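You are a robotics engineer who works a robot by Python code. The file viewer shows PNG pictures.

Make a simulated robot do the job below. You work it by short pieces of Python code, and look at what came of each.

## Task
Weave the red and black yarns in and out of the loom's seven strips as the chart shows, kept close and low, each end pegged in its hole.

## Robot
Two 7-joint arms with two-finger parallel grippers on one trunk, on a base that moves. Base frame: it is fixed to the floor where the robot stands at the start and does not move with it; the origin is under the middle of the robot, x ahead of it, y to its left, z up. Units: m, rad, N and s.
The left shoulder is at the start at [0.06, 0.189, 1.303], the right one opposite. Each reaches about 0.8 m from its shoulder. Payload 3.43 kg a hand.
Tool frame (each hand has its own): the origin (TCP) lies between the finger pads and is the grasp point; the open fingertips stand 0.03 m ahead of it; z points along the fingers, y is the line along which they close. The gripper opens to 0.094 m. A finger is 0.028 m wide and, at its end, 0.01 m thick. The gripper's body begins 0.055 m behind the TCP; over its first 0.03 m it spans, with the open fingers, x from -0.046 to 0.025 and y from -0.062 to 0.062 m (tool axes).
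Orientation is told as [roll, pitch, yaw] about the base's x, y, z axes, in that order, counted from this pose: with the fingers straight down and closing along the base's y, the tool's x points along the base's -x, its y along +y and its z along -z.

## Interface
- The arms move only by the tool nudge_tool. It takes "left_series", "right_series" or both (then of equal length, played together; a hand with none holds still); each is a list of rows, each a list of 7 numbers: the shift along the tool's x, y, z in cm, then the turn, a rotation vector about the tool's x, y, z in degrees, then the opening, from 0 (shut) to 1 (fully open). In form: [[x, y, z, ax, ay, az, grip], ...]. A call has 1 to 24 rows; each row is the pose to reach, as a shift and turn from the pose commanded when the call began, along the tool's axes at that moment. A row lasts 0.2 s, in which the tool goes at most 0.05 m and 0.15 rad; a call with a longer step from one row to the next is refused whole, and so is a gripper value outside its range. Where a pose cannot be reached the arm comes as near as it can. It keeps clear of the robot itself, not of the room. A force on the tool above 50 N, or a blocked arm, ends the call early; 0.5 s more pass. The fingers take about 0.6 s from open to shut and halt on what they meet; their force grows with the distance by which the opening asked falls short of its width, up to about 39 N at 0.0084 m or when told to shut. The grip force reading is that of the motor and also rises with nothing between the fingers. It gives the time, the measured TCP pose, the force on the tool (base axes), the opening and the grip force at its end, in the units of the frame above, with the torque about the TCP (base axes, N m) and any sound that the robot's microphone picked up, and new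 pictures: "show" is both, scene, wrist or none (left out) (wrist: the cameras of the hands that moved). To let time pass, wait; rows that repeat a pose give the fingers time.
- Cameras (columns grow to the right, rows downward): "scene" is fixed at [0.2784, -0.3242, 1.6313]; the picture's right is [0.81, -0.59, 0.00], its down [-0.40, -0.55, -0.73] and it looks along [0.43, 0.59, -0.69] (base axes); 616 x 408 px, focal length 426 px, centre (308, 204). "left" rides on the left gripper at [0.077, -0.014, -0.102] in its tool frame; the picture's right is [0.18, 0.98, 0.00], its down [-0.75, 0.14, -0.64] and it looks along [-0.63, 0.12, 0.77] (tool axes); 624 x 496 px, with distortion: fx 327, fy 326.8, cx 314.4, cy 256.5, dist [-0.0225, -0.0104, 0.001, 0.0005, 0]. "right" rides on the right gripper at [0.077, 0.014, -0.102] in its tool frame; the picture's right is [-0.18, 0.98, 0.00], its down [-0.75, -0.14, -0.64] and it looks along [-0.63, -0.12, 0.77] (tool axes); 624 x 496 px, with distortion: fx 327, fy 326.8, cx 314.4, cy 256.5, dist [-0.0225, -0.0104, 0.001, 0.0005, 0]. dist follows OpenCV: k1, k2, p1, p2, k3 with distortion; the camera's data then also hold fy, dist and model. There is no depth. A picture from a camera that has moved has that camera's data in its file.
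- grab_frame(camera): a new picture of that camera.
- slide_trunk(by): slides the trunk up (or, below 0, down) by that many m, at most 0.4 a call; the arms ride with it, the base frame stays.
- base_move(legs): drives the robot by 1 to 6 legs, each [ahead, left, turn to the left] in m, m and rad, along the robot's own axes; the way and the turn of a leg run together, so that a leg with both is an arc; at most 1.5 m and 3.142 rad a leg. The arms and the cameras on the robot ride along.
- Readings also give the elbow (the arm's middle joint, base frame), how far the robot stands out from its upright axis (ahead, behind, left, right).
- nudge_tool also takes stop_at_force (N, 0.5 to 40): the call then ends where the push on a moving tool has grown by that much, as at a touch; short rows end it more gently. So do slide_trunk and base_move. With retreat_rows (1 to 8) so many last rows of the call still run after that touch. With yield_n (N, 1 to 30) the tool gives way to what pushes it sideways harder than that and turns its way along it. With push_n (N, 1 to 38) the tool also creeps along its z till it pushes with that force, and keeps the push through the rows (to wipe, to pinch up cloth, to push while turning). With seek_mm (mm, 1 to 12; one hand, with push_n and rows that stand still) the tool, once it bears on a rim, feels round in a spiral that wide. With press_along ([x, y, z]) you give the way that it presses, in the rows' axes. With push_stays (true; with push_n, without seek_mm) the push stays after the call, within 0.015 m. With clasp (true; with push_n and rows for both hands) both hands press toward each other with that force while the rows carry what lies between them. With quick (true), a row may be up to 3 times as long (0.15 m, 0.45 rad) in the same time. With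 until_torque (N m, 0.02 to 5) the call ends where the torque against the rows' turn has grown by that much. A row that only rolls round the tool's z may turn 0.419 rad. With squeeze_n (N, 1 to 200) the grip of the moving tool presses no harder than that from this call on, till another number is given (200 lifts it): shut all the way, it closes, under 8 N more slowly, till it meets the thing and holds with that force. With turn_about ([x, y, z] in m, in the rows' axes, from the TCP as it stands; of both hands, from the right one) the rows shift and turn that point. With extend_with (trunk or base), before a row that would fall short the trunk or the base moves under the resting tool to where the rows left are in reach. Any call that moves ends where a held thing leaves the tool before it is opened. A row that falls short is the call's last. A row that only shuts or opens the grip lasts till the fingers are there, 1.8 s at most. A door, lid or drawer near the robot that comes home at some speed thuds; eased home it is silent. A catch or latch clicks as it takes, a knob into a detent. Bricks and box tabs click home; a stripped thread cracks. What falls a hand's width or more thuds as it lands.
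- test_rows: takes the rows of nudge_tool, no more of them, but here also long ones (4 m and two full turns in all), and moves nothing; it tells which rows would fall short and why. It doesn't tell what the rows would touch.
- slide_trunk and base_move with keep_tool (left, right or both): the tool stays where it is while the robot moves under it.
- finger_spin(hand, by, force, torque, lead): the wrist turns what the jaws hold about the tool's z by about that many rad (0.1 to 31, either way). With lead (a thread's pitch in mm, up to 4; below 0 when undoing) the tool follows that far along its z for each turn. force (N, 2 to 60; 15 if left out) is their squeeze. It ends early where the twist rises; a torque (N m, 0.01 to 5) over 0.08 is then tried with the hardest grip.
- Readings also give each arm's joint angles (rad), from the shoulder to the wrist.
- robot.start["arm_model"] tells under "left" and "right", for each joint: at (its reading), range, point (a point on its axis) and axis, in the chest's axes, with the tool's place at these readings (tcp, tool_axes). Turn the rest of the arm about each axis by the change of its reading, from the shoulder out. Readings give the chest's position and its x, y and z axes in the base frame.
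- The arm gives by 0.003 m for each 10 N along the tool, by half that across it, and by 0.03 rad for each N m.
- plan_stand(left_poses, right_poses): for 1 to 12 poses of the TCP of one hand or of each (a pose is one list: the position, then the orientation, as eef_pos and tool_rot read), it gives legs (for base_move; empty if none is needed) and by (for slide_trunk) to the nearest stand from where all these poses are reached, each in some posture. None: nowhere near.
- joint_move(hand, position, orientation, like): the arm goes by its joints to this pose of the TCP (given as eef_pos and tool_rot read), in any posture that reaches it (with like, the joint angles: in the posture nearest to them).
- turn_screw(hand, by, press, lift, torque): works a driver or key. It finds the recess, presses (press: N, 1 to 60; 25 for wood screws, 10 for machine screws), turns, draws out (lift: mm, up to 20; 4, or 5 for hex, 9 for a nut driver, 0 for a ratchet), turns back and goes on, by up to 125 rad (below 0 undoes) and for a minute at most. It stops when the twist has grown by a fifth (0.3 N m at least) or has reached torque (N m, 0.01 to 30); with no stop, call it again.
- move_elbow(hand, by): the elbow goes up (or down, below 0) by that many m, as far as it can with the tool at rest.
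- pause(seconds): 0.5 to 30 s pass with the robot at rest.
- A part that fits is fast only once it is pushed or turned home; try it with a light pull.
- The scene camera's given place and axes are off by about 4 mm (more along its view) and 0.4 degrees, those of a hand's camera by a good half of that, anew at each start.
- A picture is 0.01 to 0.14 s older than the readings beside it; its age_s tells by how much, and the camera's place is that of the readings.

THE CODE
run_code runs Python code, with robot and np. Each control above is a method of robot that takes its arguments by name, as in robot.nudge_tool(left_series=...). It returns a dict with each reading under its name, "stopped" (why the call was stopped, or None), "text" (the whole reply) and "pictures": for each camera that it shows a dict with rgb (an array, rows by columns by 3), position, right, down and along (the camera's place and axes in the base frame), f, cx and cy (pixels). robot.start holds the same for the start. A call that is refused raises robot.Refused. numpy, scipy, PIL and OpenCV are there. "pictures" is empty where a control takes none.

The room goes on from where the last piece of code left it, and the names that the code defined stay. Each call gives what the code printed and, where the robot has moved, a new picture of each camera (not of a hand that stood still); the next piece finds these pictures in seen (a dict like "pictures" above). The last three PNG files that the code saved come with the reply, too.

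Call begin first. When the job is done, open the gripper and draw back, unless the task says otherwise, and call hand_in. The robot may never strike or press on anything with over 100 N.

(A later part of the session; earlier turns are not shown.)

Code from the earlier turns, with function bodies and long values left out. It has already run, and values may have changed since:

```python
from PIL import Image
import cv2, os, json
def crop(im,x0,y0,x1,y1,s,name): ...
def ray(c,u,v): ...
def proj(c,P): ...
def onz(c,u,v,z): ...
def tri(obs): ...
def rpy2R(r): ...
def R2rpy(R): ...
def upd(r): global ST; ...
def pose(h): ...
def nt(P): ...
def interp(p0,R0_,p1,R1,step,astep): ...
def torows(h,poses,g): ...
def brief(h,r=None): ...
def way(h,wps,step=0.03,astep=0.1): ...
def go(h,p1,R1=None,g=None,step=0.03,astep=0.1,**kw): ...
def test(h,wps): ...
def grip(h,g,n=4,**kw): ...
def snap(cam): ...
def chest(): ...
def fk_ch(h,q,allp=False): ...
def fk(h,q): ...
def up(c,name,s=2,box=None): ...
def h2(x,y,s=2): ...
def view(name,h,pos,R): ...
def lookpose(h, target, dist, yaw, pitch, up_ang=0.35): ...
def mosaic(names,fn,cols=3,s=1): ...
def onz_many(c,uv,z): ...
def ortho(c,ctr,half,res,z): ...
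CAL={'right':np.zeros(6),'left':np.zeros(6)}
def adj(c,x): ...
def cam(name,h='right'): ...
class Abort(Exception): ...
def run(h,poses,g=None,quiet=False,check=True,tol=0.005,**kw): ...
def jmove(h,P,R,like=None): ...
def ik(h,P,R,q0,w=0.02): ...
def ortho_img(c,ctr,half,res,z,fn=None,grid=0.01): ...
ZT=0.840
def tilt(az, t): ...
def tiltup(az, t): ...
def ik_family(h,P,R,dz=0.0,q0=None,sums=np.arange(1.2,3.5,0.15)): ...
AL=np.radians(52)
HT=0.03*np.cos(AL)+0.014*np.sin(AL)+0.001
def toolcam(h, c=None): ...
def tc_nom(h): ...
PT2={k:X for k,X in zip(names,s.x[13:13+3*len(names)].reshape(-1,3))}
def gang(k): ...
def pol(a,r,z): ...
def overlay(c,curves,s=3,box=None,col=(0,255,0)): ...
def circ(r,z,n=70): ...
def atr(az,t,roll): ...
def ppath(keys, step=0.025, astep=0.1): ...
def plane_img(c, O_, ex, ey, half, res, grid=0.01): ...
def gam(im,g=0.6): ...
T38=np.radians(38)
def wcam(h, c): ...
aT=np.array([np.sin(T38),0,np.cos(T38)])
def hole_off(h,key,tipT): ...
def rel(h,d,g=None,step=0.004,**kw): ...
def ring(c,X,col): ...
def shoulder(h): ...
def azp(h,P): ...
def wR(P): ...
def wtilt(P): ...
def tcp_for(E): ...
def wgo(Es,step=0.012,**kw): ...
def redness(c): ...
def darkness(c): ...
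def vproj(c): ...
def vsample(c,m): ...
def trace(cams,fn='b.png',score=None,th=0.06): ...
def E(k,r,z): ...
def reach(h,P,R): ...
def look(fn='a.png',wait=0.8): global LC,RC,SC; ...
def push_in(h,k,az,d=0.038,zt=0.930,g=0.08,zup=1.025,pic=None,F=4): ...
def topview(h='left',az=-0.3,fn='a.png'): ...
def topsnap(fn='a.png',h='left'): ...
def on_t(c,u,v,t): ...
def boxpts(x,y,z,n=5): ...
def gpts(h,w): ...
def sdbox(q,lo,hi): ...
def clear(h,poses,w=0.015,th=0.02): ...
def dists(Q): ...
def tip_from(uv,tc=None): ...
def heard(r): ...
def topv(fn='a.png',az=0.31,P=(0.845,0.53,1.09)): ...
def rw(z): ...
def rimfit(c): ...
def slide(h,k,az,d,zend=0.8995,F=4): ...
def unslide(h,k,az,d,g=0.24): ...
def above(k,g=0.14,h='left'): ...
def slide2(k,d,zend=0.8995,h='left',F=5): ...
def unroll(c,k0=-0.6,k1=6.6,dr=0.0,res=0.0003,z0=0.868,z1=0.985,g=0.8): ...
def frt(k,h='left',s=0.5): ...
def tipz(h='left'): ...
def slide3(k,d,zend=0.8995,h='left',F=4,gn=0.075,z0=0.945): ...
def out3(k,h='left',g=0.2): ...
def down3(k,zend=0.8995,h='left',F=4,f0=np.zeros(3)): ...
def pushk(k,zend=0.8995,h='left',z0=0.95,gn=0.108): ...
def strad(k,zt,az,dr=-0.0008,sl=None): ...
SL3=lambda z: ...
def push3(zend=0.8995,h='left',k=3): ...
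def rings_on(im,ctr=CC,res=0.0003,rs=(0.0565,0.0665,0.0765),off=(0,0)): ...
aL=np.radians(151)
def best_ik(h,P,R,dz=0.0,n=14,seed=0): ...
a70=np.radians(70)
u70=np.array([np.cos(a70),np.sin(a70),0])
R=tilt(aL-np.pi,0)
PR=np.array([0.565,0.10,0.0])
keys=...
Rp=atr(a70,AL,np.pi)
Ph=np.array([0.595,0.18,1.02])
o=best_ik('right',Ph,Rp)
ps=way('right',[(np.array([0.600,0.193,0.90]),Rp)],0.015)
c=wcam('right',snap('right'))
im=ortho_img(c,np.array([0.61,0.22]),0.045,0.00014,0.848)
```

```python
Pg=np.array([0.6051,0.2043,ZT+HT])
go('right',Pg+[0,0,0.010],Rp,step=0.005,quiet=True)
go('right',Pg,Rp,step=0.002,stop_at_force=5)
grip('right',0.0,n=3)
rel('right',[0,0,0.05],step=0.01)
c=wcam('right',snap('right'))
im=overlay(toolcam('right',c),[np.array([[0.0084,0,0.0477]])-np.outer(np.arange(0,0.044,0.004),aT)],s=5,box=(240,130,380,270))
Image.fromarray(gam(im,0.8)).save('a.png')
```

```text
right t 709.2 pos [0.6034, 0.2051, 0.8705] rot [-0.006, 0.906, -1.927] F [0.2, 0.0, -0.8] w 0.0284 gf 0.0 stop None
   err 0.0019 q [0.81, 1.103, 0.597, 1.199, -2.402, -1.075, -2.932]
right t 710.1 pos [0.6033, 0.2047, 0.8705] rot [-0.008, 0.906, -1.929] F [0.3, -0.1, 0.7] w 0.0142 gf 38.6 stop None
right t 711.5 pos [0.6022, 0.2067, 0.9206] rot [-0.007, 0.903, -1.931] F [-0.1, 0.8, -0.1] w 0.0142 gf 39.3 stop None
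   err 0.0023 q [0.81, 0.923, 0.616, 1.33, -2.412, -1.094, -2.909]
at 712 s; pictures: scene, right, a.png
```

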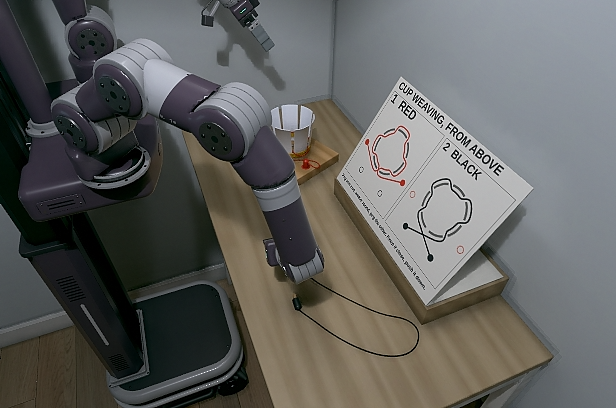

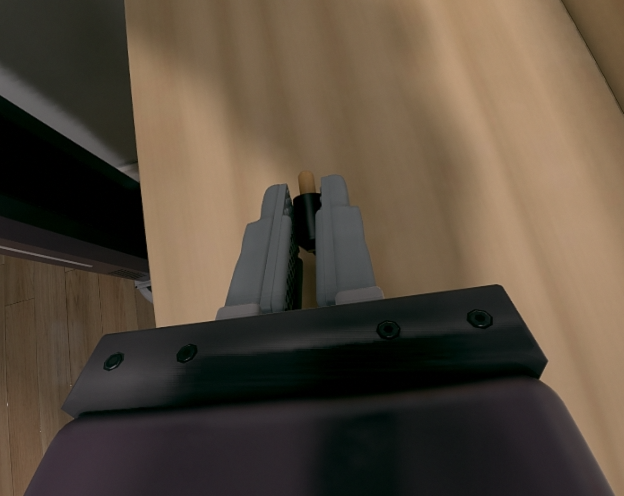

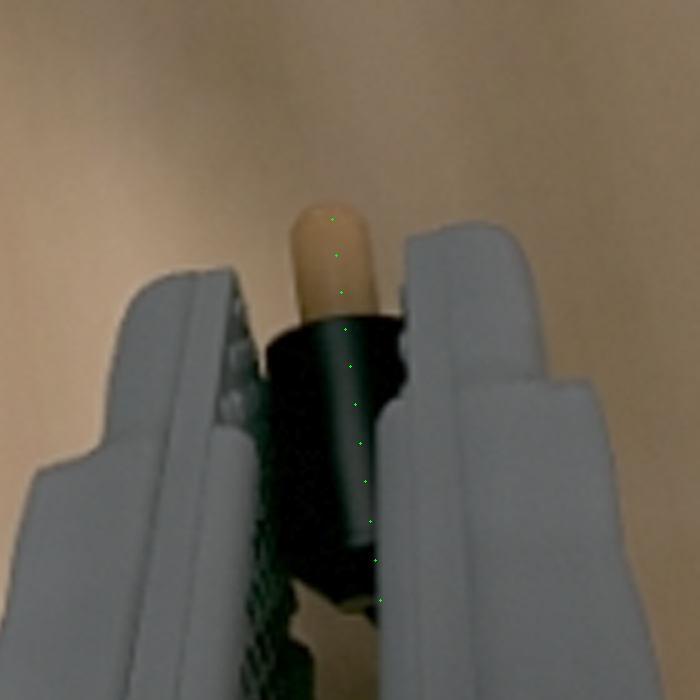

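```python
tipT=tip_from((305.7,170.5)); print(tipT)
azI=0.2; RI=tilt(azI,T38); HB=PT2['bL'].copy()
PI=HB+[0,0,0.03]-RI@tipT; print(PI)
keys=[[*pose('right')[0],a70,AL,-np.pi],[0.62,0.24,0.98,1.1,AL,-np.pi+0.5],[0.66,0.33,1.0,0.6,AL,-np.pi/2],[0.69,0.44,0.99,0.3,0.8,-0.3],[0.705,0.53,0.975,azI,0.7,0]]
ps=ppath(keys,step=0.02,astep=0.11)+interp(np.array([0.705,0.53,0.975]),atr(azI,0.7,0),PI,RI,0.012,0.1)
print(len(ps)); clear('right',ps,w=0.015,th=0.04)
print(robot.test_rows(right_series=torows('right',ps[:24],0.0))['text'])
```

```text
[ 0.009  -0.0004  0.0484]
[0.7278 0.5711 0.944 ]
47
clearances {('fing', 'cup'): (0.0355, 46)}
every row is in reach
at 712 s; pictures: scene
```

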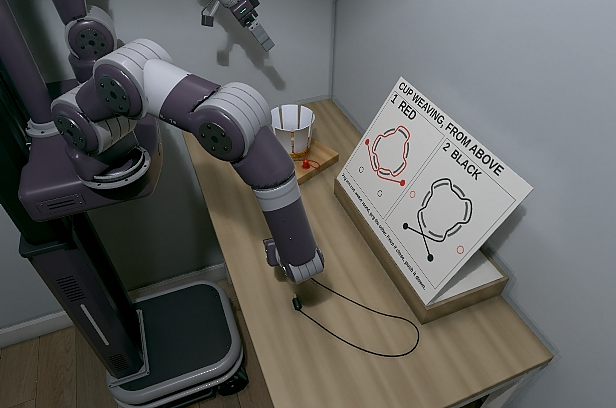

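```python
run('right',ps)
upd(robot.pause(seconds=0.6))
off,c=hole_off('right','bL',tipT)
up(c,'a.png',3,(170,20,450,260))
```

```text
right t 722.5 pos [0.7299, 0.5694, 0.9441] rot [0.002, -0.658, 0.198] F [0.4, 0.6, -0.9] w 0.0142 gf 38.9 stop None
   err 0.0027 q [-0.785, 0.675, 0.569, 1.929, 0.312, -0.688, 0.017]
hole [0.7497 0.5775 0.8703] r 329 tip [0.7519 0.5736 0.9003] off [-0.0022  0.0039 -0.03  ]
at 723 s; pictures: scene, right, a.png
```

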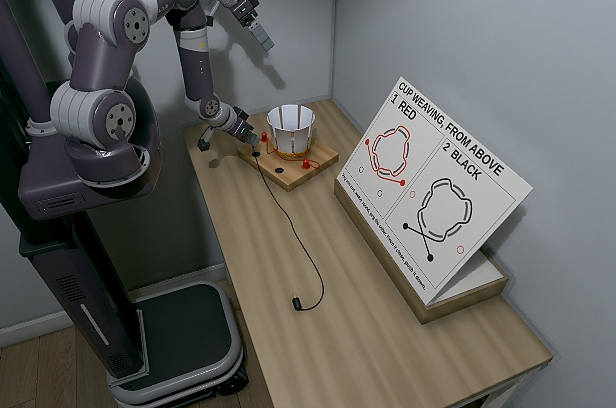

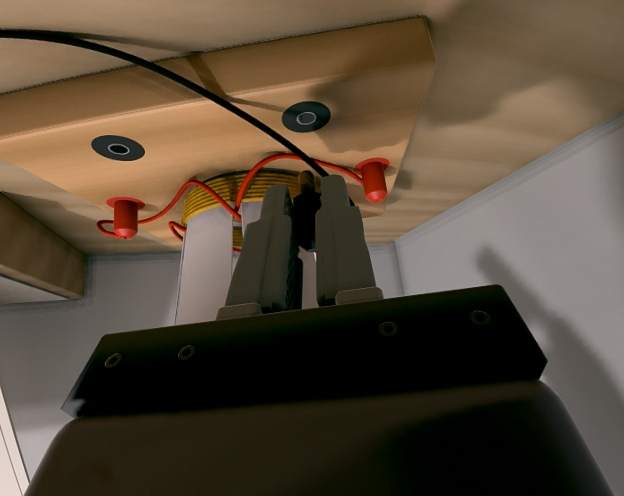

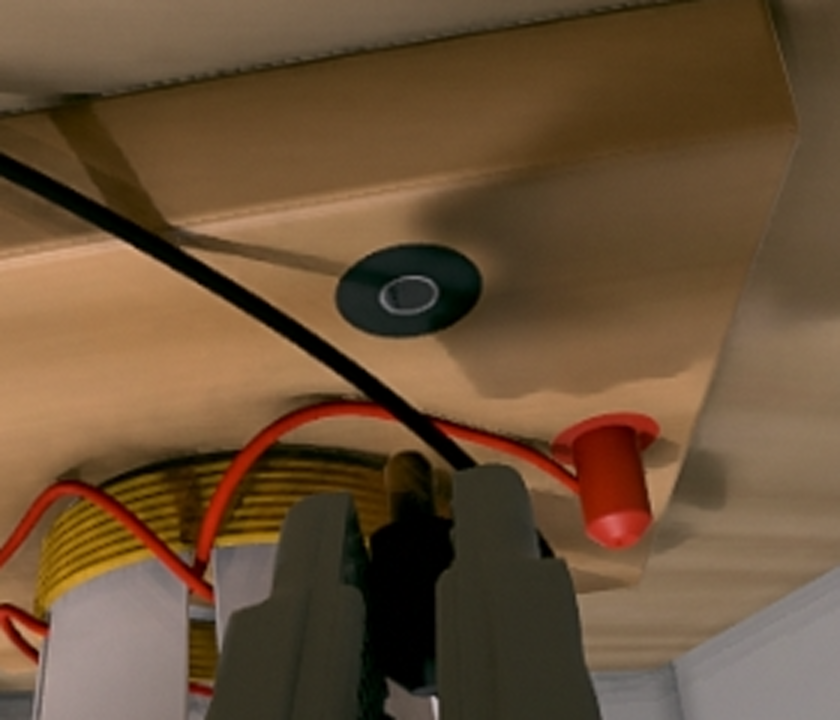

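```python
SC=adj(snap('scene'),CAL['scene'])
P,R=pose('right'); tip=P+R@tipT
im=overlay(SC,[np.array([tip,PT2['bL']])],s=8,box=(225,115,305,200)); Image.fromarray(gam(im,0.7)).save('a.png')
# wrist-camera rays of yarn points, drawn into the scene picture
im=cv2.resize(np.asarray(SC['rgb']),None,fx=8,fy=8,interpolation=cv2.INTER_CUBIC)
for (u,v),col in zip([(326,175),(306,157),(270,130),(220,100),(170,73)],[(255,0,0),(0,255,0),(0,0,255),(255,255,0),(0,255,255)]):
    o,d=ray(c,u,v); Q=o+np.outer(np.arange(0.08,0.24,0.01),d); uv=(proj(SC,Q)+0.5)*8-0.5
    for i,(a_,b_) in enumerate(uv): cv2.circle(im,(int(a_),int(b_)),4 if i%5==2 else 2,col,-1)
    print((u,v),np.round(Q[[2,7,12]],3).tolist())
Image.fromarray(gam(im[115*8:200*8,225*8:305*8],0.7)).save('b.png')
```

```text
(326, 175) [[0.69, 0.574, 0.934], [0.734, 0.581, 0.912], [0.778, 0.588, 0.89]]
(306, 157) [[0.688, 0.569, 0.929], [0.731, 0.573, 0.904], [0.774, 0.577, 0.879]]
(270, 130) [[0.683, 0.559, 0.922], [0.725, 0.559, 0.894], [0.766, 0.558, 0.865]]
(220, 100) [[0.678, 0.547, 0.916], [0.716, 0.54, 0.884], [0.754, 0.533, 0.853]]
(170, 73) [[0.671, 0.536, 0.912], [0.706, 0.524, 0.878], [0.741, 0.511, 0.845]]
at 723 s; pictures: a.png, b.png
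```

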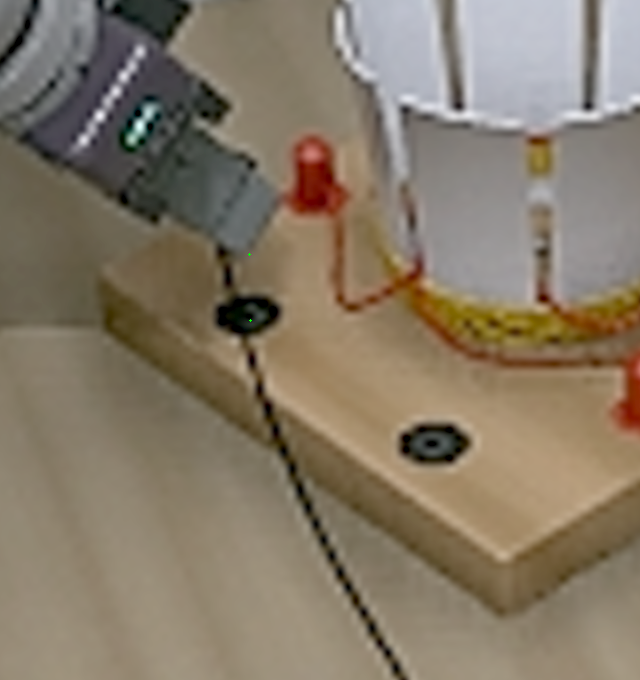

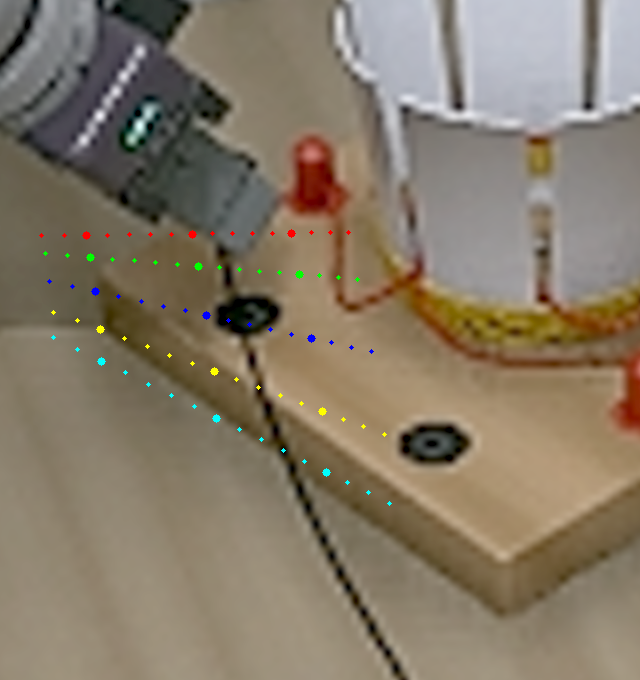

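```python
P,R=pose('right')
Pa=np.array([0.69,0.50,1.06]); 
ps=way('right',[(np.array([0.70,0.55,1.0]),tilt(azp('right',[0.70,0.55,1.0]),T38))],0.015,0.06)
for s in np.linspace(0,1,14)[1:]:
    p=np.array([0.70,0.55,1.0])*(1-s)+np.array([0.68,0.44,1.10])*s; ps.append((p,tilt(azp('right',p),T38*(1-s)-0.1*s)))
clear('right',ps,w=0.015,th=0.04)
run('right',ps); upd(robot.pause(seconds=0.8))
SC=adj(snap('scene'),CAL['scene']); up(SC,'a.png',4,(170,50,370,330))
```

```text
clearances {('fing', 'cup'): (0.0366, 0)}
right t 727.3 pos [0.6791, 0.4391, 1.1003] rot [0.0, 0.099, 0.124] F [-0.6, -0.1, -0.3] w 0.0142 gf 38.8 stop None
   err 0.0013 q [-0.386, 0.335, 0.183, 2.021, -0.002, 0.7, 0.005]
at 728 s; pictures: scene, right, a.png
```

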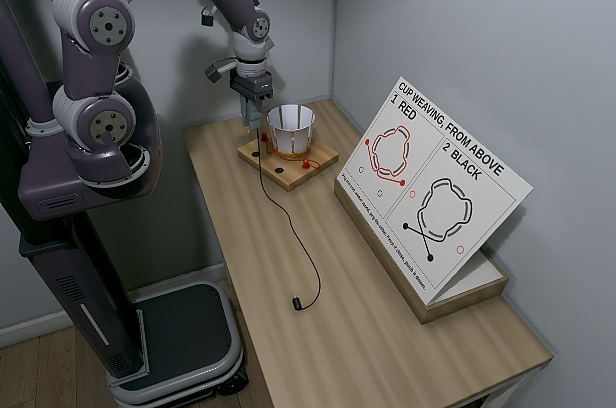

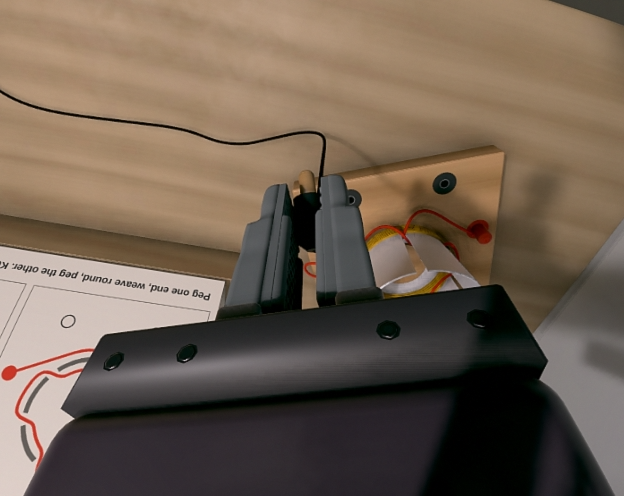

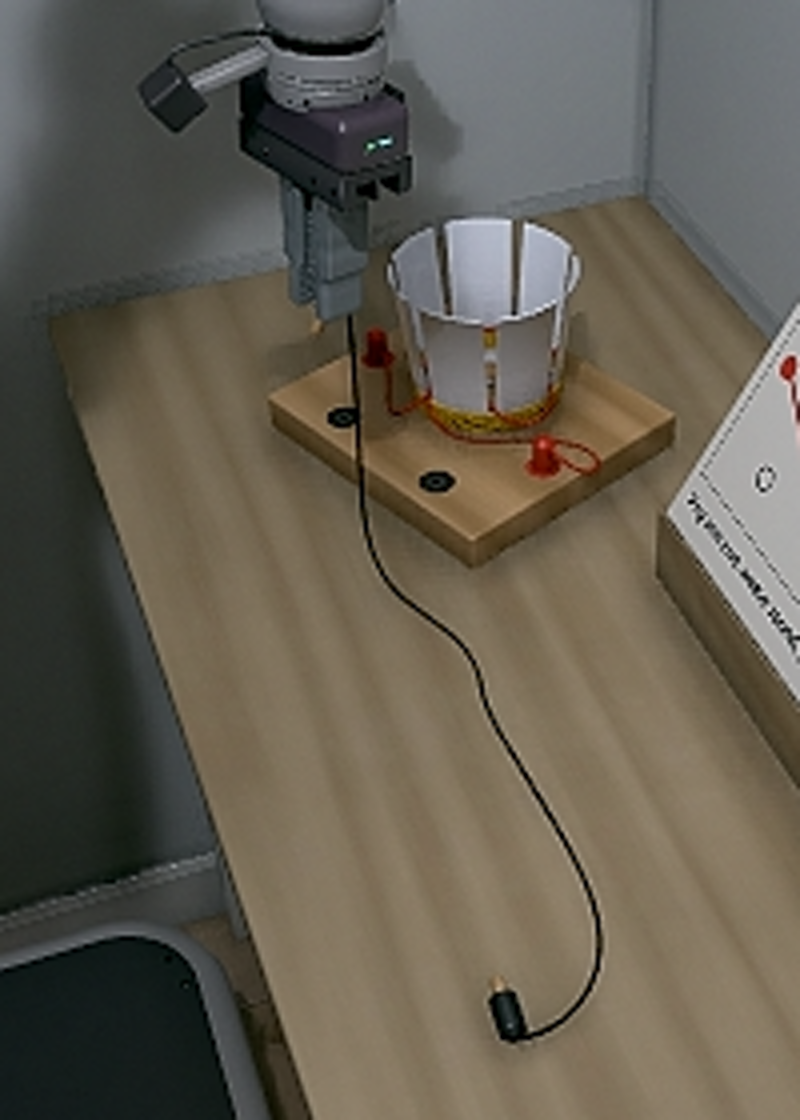

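```python
azI=-0.15; RI=tilt(azI,T38); HB=np.array([0.7497,0.5775,0.8703]); PI=HB+[0,0,0.03]-RI@tipT
ps=[]
for s in np.linspace(0,1,11)[1:]:
    p=np.array([0.68,0.44,1.10])*(1-s)+np.array([0.705,0.575,1.04])*s; ps.append((p,tilt(azp('right',p),-0.1*(1-s)+0.45*s)))
ps+=interp(*ps[-1],PI+[-0.01,0.01,0.04],RI,0.01,0.06)
ps+=interp(*ps[-1],PI,RI,0.008,0.06)
clear('right',ps,w=0.015,th=0.04)
run('right',ps); upd(robot.pause(seconds=0.6))
off,c=hole_off('right','bL',tipT)
up(c,'a.png',3,(170,20,450,260))
SC=adj(snap('scene'),CAL['scene']); up(SC,'b.png',7,(215,105,325,215))
```

```text
clearances {}
right t 734.2 pos [0.7265, 0.5811, 0.9449] rot [0.0, -0.665, -0.154] F [-0.1, -0.4, 0.1] w 0.0142 gf 39.1 stop None
   err 0.0013 q [-0.949, 0.752, 0.463, 1.888, 0.878, -0.641, -0.044]
hole [0.7522 0.5774 0.8703] r 325 tip [0.7488 0.5773 0.9016] off [ 0.0034  0.0002 -0.0313]
at 735 s; pictures: scene, right, a.png, b.png
```

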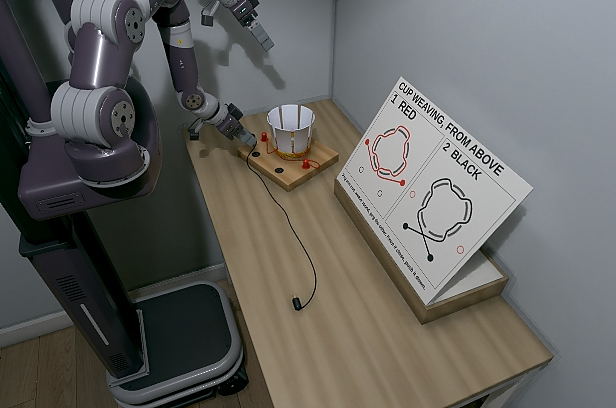

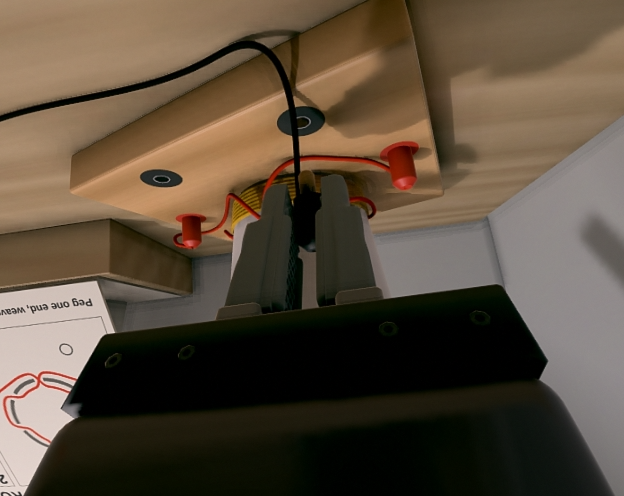

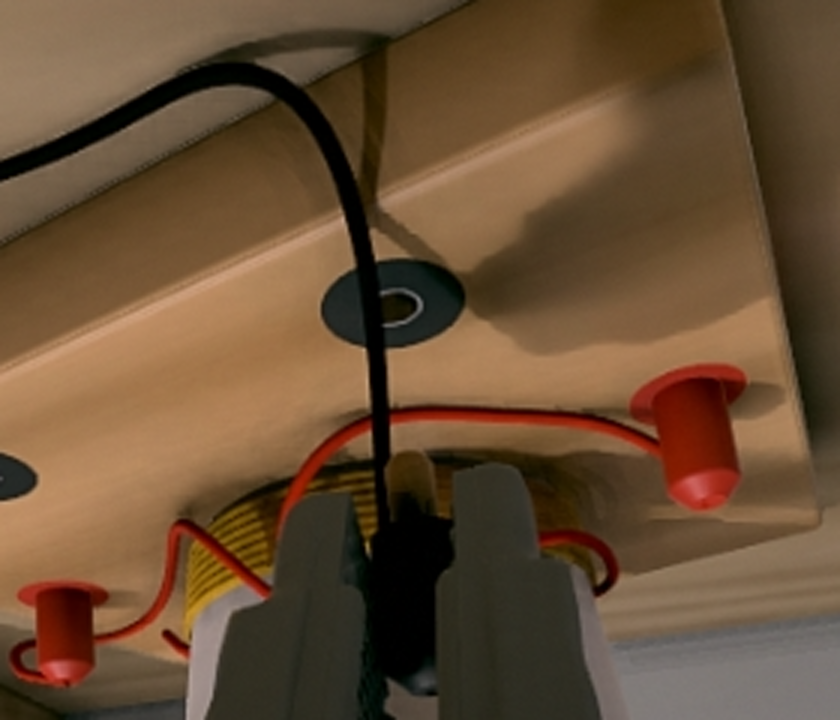

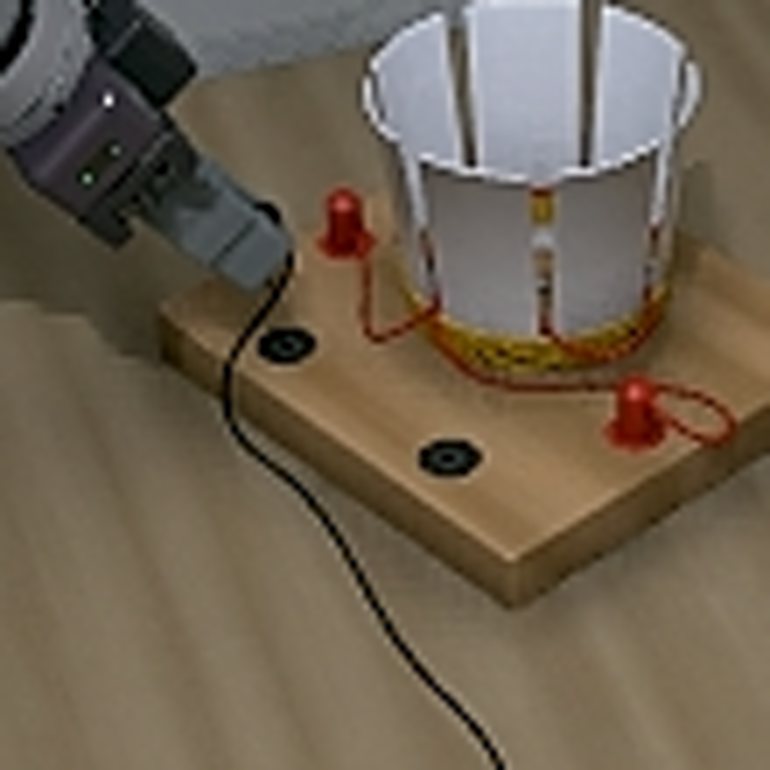

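```python
azI=-0.4; RI=tilt(azI,T38)
tipgo=lambda X,R,**kw: go('right',np.array(X)-R@tipT,R,**kw)
ps=way('right',[(np.array([0.752,0.635,0.905])-RI@tipT,RI)],0.006,0.04); clear('right',ps,w=0.015,th=0.05)
run('right',ps); upd(robot.pause(seconds=0.6))
c=wcam('right',snap('right')); up(c,'a.png',3,(170,20,450,260))
SC=adj(snap('scene'),CAL['scene']); up(SC,'b.png',7,(205,95,315,205))
```

```text
clearances {('fing', 'cup'): (0.0436, 0), ('fing', 'board'): (0.0436, 0)}
right t 737.5 pos [0.7312, 0.6464, 0.9487] rot [-0.006, -0.659, -0.396] F [0.9, 0.2, -1.6] w 0.0142 gf 39.2 stop None
   err 0.0022 q [-1.114, 0.944, 0.206, 1.728, 1.611, -0.623, -0.443]
at 738 s; pictures: scene, right, a.png, b.png
```

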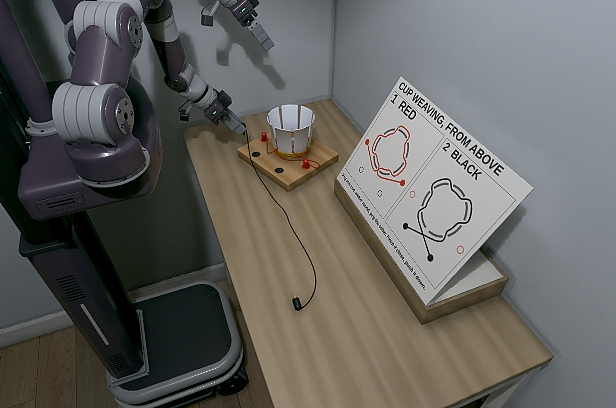

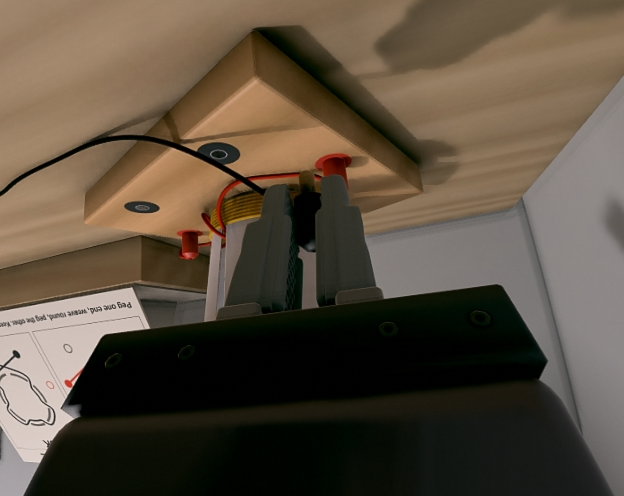

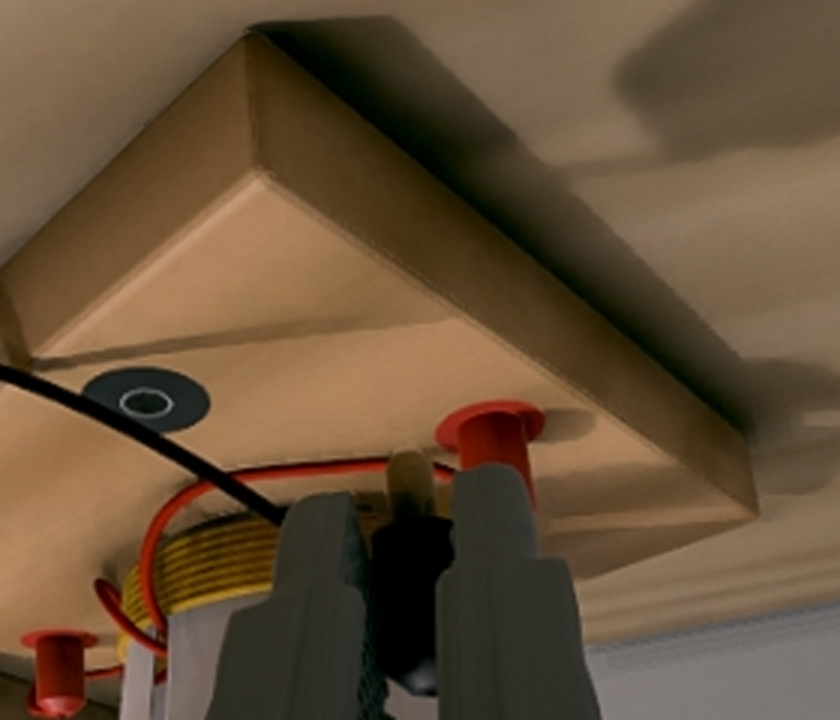

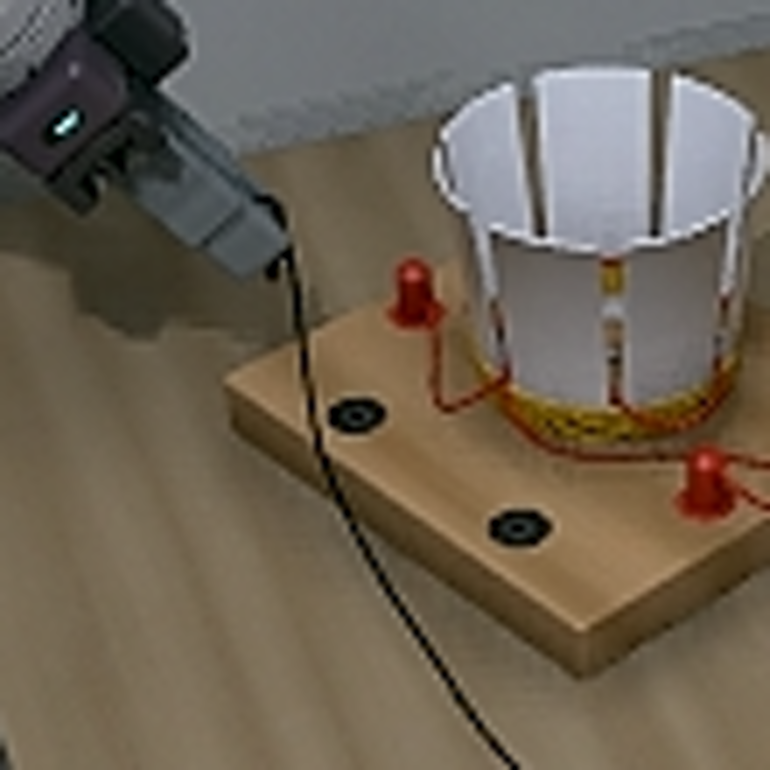

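```python
ps=way('right',[(np.array([0.775,0.62,0.895])-RI@tipT,RI),(np.array([0.770,0.592,0.890])-RI@tipT,RI),(np.array([0.752,0.5775,0.885])-RI@tipT,RI)],0.005,0.04); clear('right',ps,w=0.015,th=0.03)
run('right',ps); upd(robot.pause(seconds=0.6))
off,c=hole_off('right','bL',tipT); up(c,'a.png',3,(170,20,450,260))
SC=adj(snap('scene'),CAL['scene']); up(SC,'b.png',7,(205,95,315,205))
```

```text
clearances {('fing', 'board'): (0.0267, 17)}
right t 742.0 pos [0.7326, 0.5869, 0.9281] rot [0.002, -0.667, -0.4] F [0.9, 0.5, -0.1] w 0.0142 gf 38.8 stop None
   err 0.0015 q [-1.002, 0.888, 0.358, 1.787, 1.276, -0.63, -0.166]
hole [0.7525 0.5781 0.8703] r 214 tip [0.7536 0.5777 0.8844] off [-0.0011  0.0004 -0.0141]
at 743 s; pictures: scene, right, a.png, b.png
```

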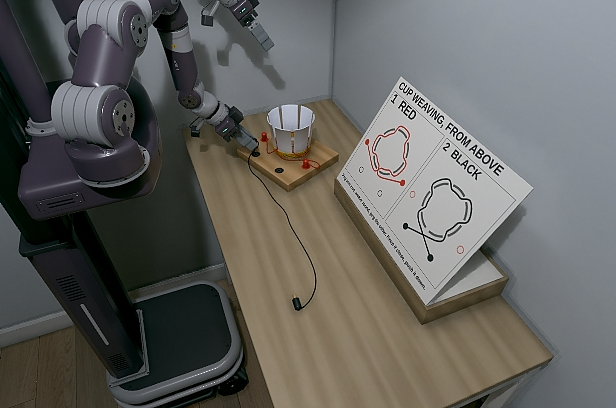

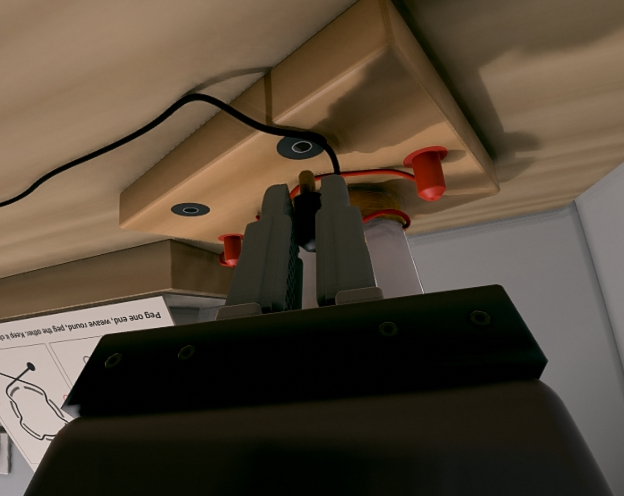

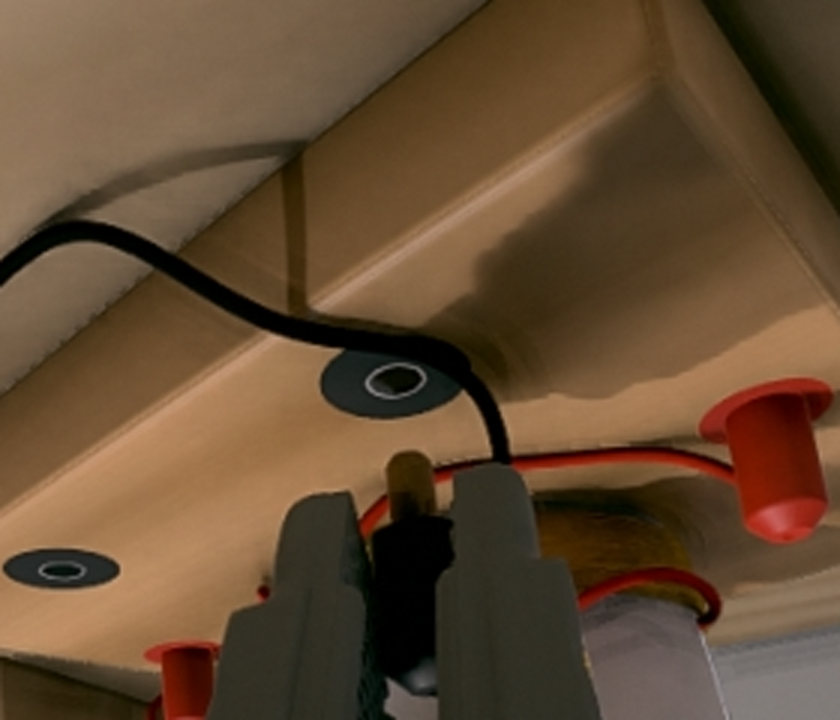

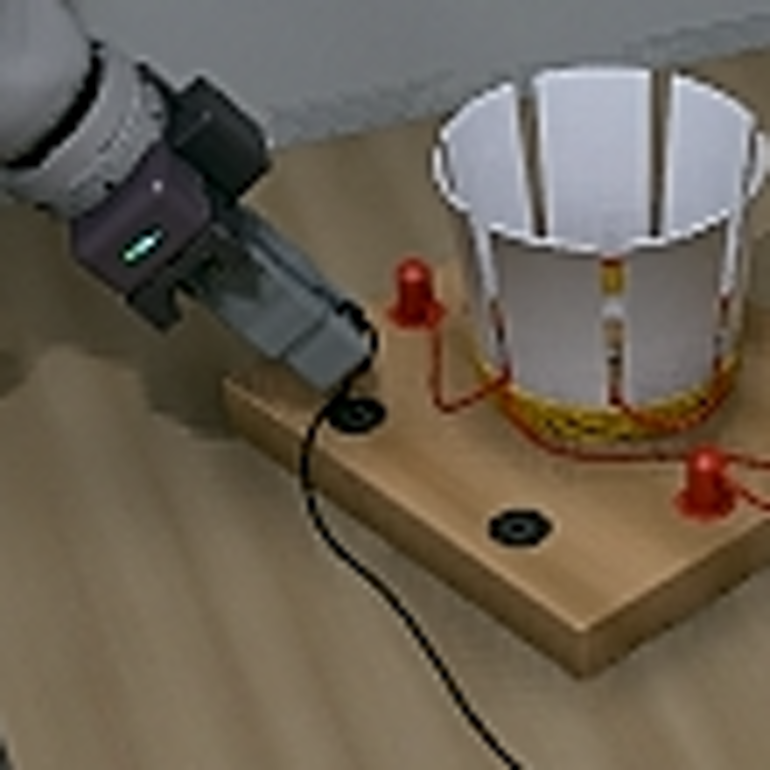

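```python
rel('right',[off[0],off[1],off[2]+0.004],step=0.002,quiet=True); upd(robot.pause(seconds=0.6))
off,c=hole_off('right','bL',tipT); up(c,'a.png',5,(220,80,400,230))
```

```text
hole [0.7522 0.5767 0.8703] r 149 tip [0.752  0.5765 0.874 ] off [ 0.0002  0.0002 -0.0037]
at 745 s; pictures: scene, right, a.png
```

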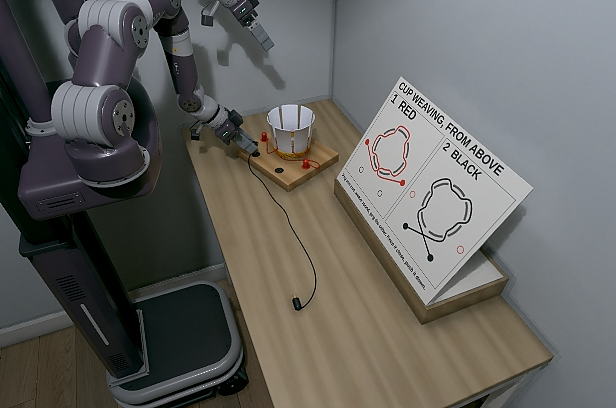

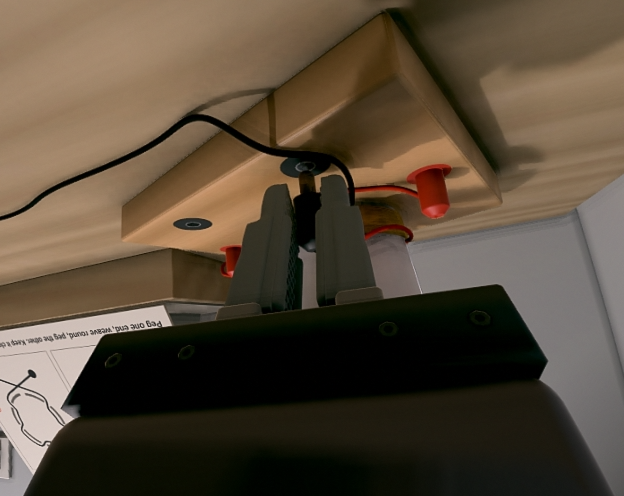

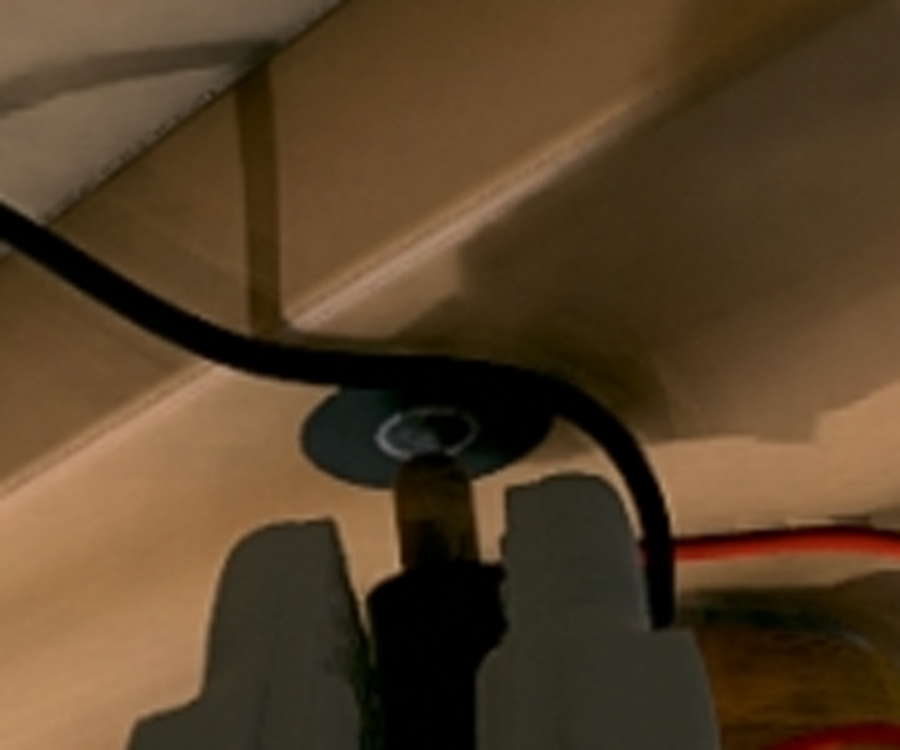

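```python
r=rel('right',[0.0002,0.0002,-0.0135],step=0.0015,stop_at_force=7); print(heard(r))
P,R=pose('right'); print('tip',P+R@tipT)
c=wcam('right',snap('right')); up(c,'a.png',5,(220,80,400,230))
```

```text
right t 747.1 pos [0.7323, 0.5866, 0.9046] rot [-0.002, -0.671, -0.402] F [1.9, -2.6, 2.1] w 0.0143 gf 39.3 stop None
   err 0.0013 q [-1.005, 0.951, 0.379, 1.731, 1.246, -0.642, -0.124]
[]
tip [0.7533 0.5771 0.8611]
at 747 s; pictures: scene, right, a.png
```

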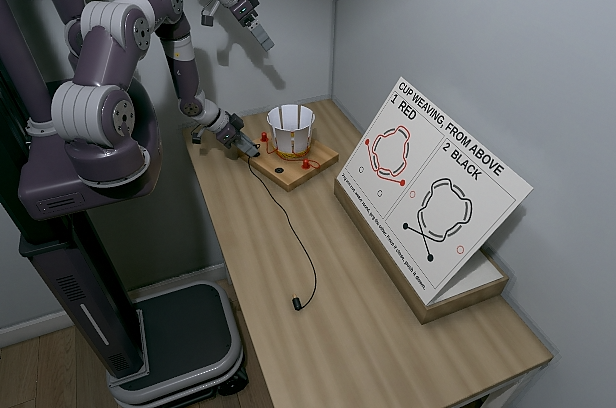

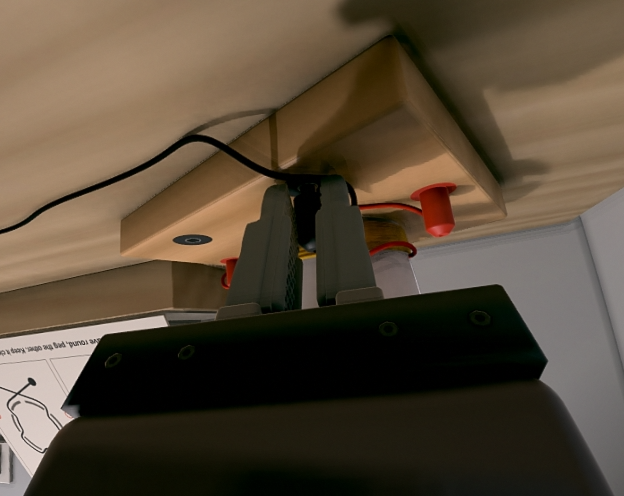

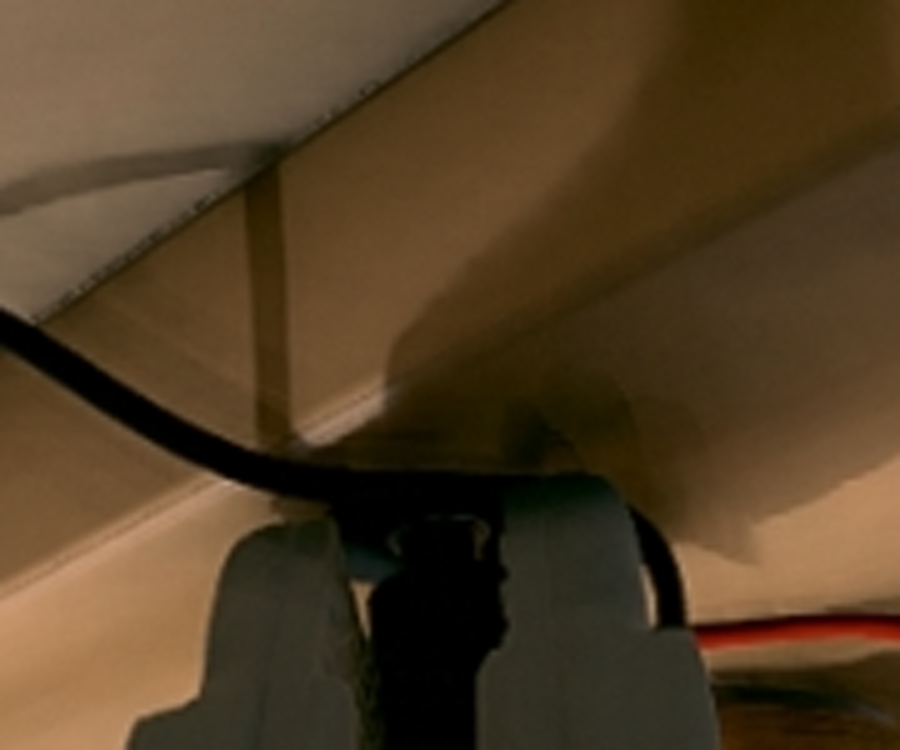

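```python
grip('right',0.28,n=3)
fw=np.array([np.cos(azI),np.sin(azI),0])
rel('right',[0,0,0.013],step=0.004,quiet=True); rel('right',fw*0.010,step=0.003)
upd(robot.pause(seconds=0.5))
c=wcam('right',snap('right')); im=cv2.resize(gam(np.asarray(c['rgb'])[110:260,220:400],0.6),None,fx=5,fy=5,interpolation=cv2.INTER_CUBIC); Image.fromarray(im).save('a.png')
SC=adj(snap('scene'),CAL['scene']); up(SC,'b.png',9,(220,115,300,195))
```

```text
right t 747.8 pos [0.7323, 0.5866, 0.9041] rot [0.007, -0.667, -0.405] F [-0.1, 0.1, -0.4] w 0.0261 gf 0.0 stop None
right t 750.0 pos [0.7397, 0.5828, 0.9174] rot [0.006, -0.666, -0.408] F [-0.3, 0.4, 0.3] w 0.0261 gf 0.0 stop None
   err 0.0004 q [-0.979, 0.918, 0.368, 1.751, 1.241, -0.627, -0.148]
at 751 s; pictures: scene, right, a.png, b.png
```

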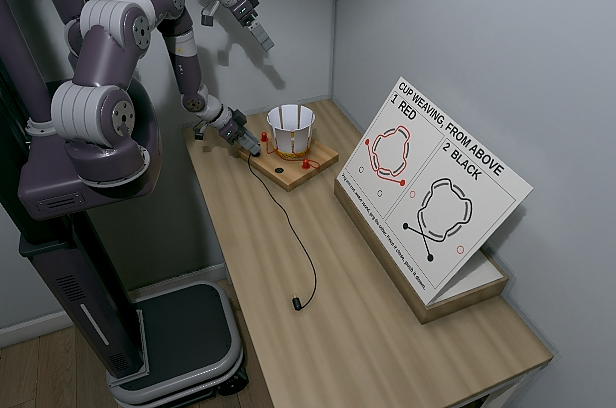

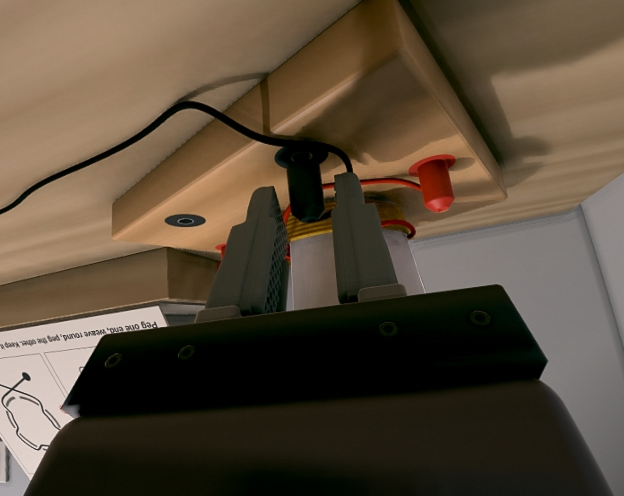

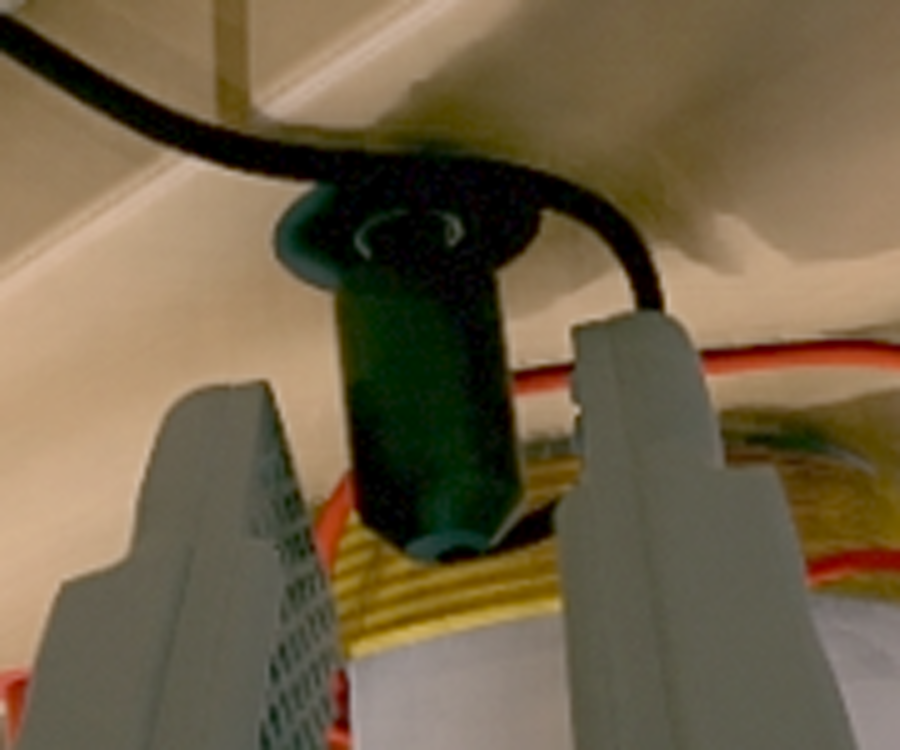

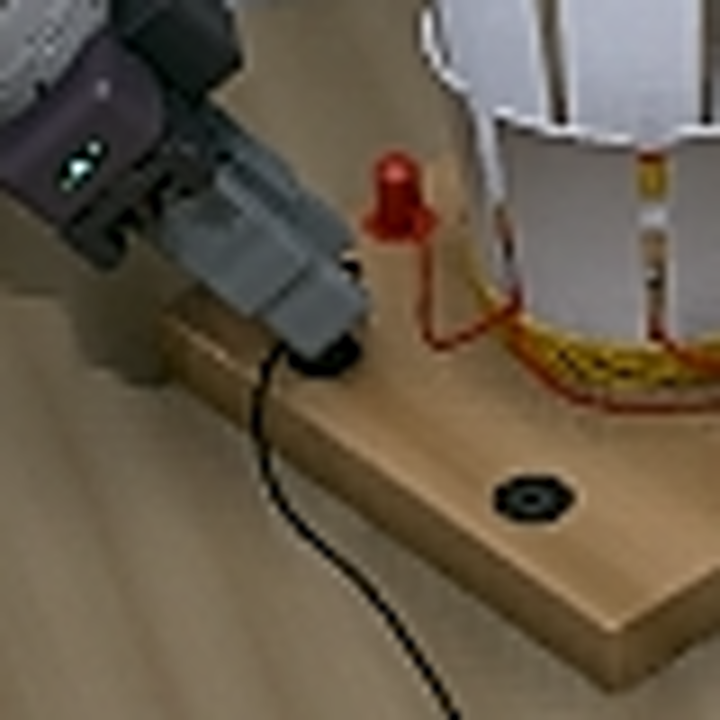

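```python
grip('right',0.0,n=3)
r=rel('right',[0,0,-0.0105],step=0.0015,stop_at_force=18); print(heard(r))
c=wcam('right',snap('right')); im=cv2.resize(gam(np.asarray(c['rgb'])[110:260,220:400],0.6),None,fx=5,fy=5,interpolation=cv2.INTER_CUBIC); Image.fromarray(im).save('a.png')
```

```text
right t 751.5 pos [0.7393, 0.5828, 0.9177] rot [0.002, -0.665, -0.402] F [-1.4, -0.3, -0.9] w 0.0141 gf 39.0 stop None
right t 753.2 pos [0.7399, 0.5825, 0.9095] rot [0.005, -0.671, -0.406] F [-1.6, -1.2, 9.9] w 0.0141 gf 39.0 stop None
   err 0.0024 q [-0.981, 0.939, 0.372, 1.733, 1.237, -0.634, -0.141]
['heard: snap']
at 753 s; pictures: scene, right, a.png
```

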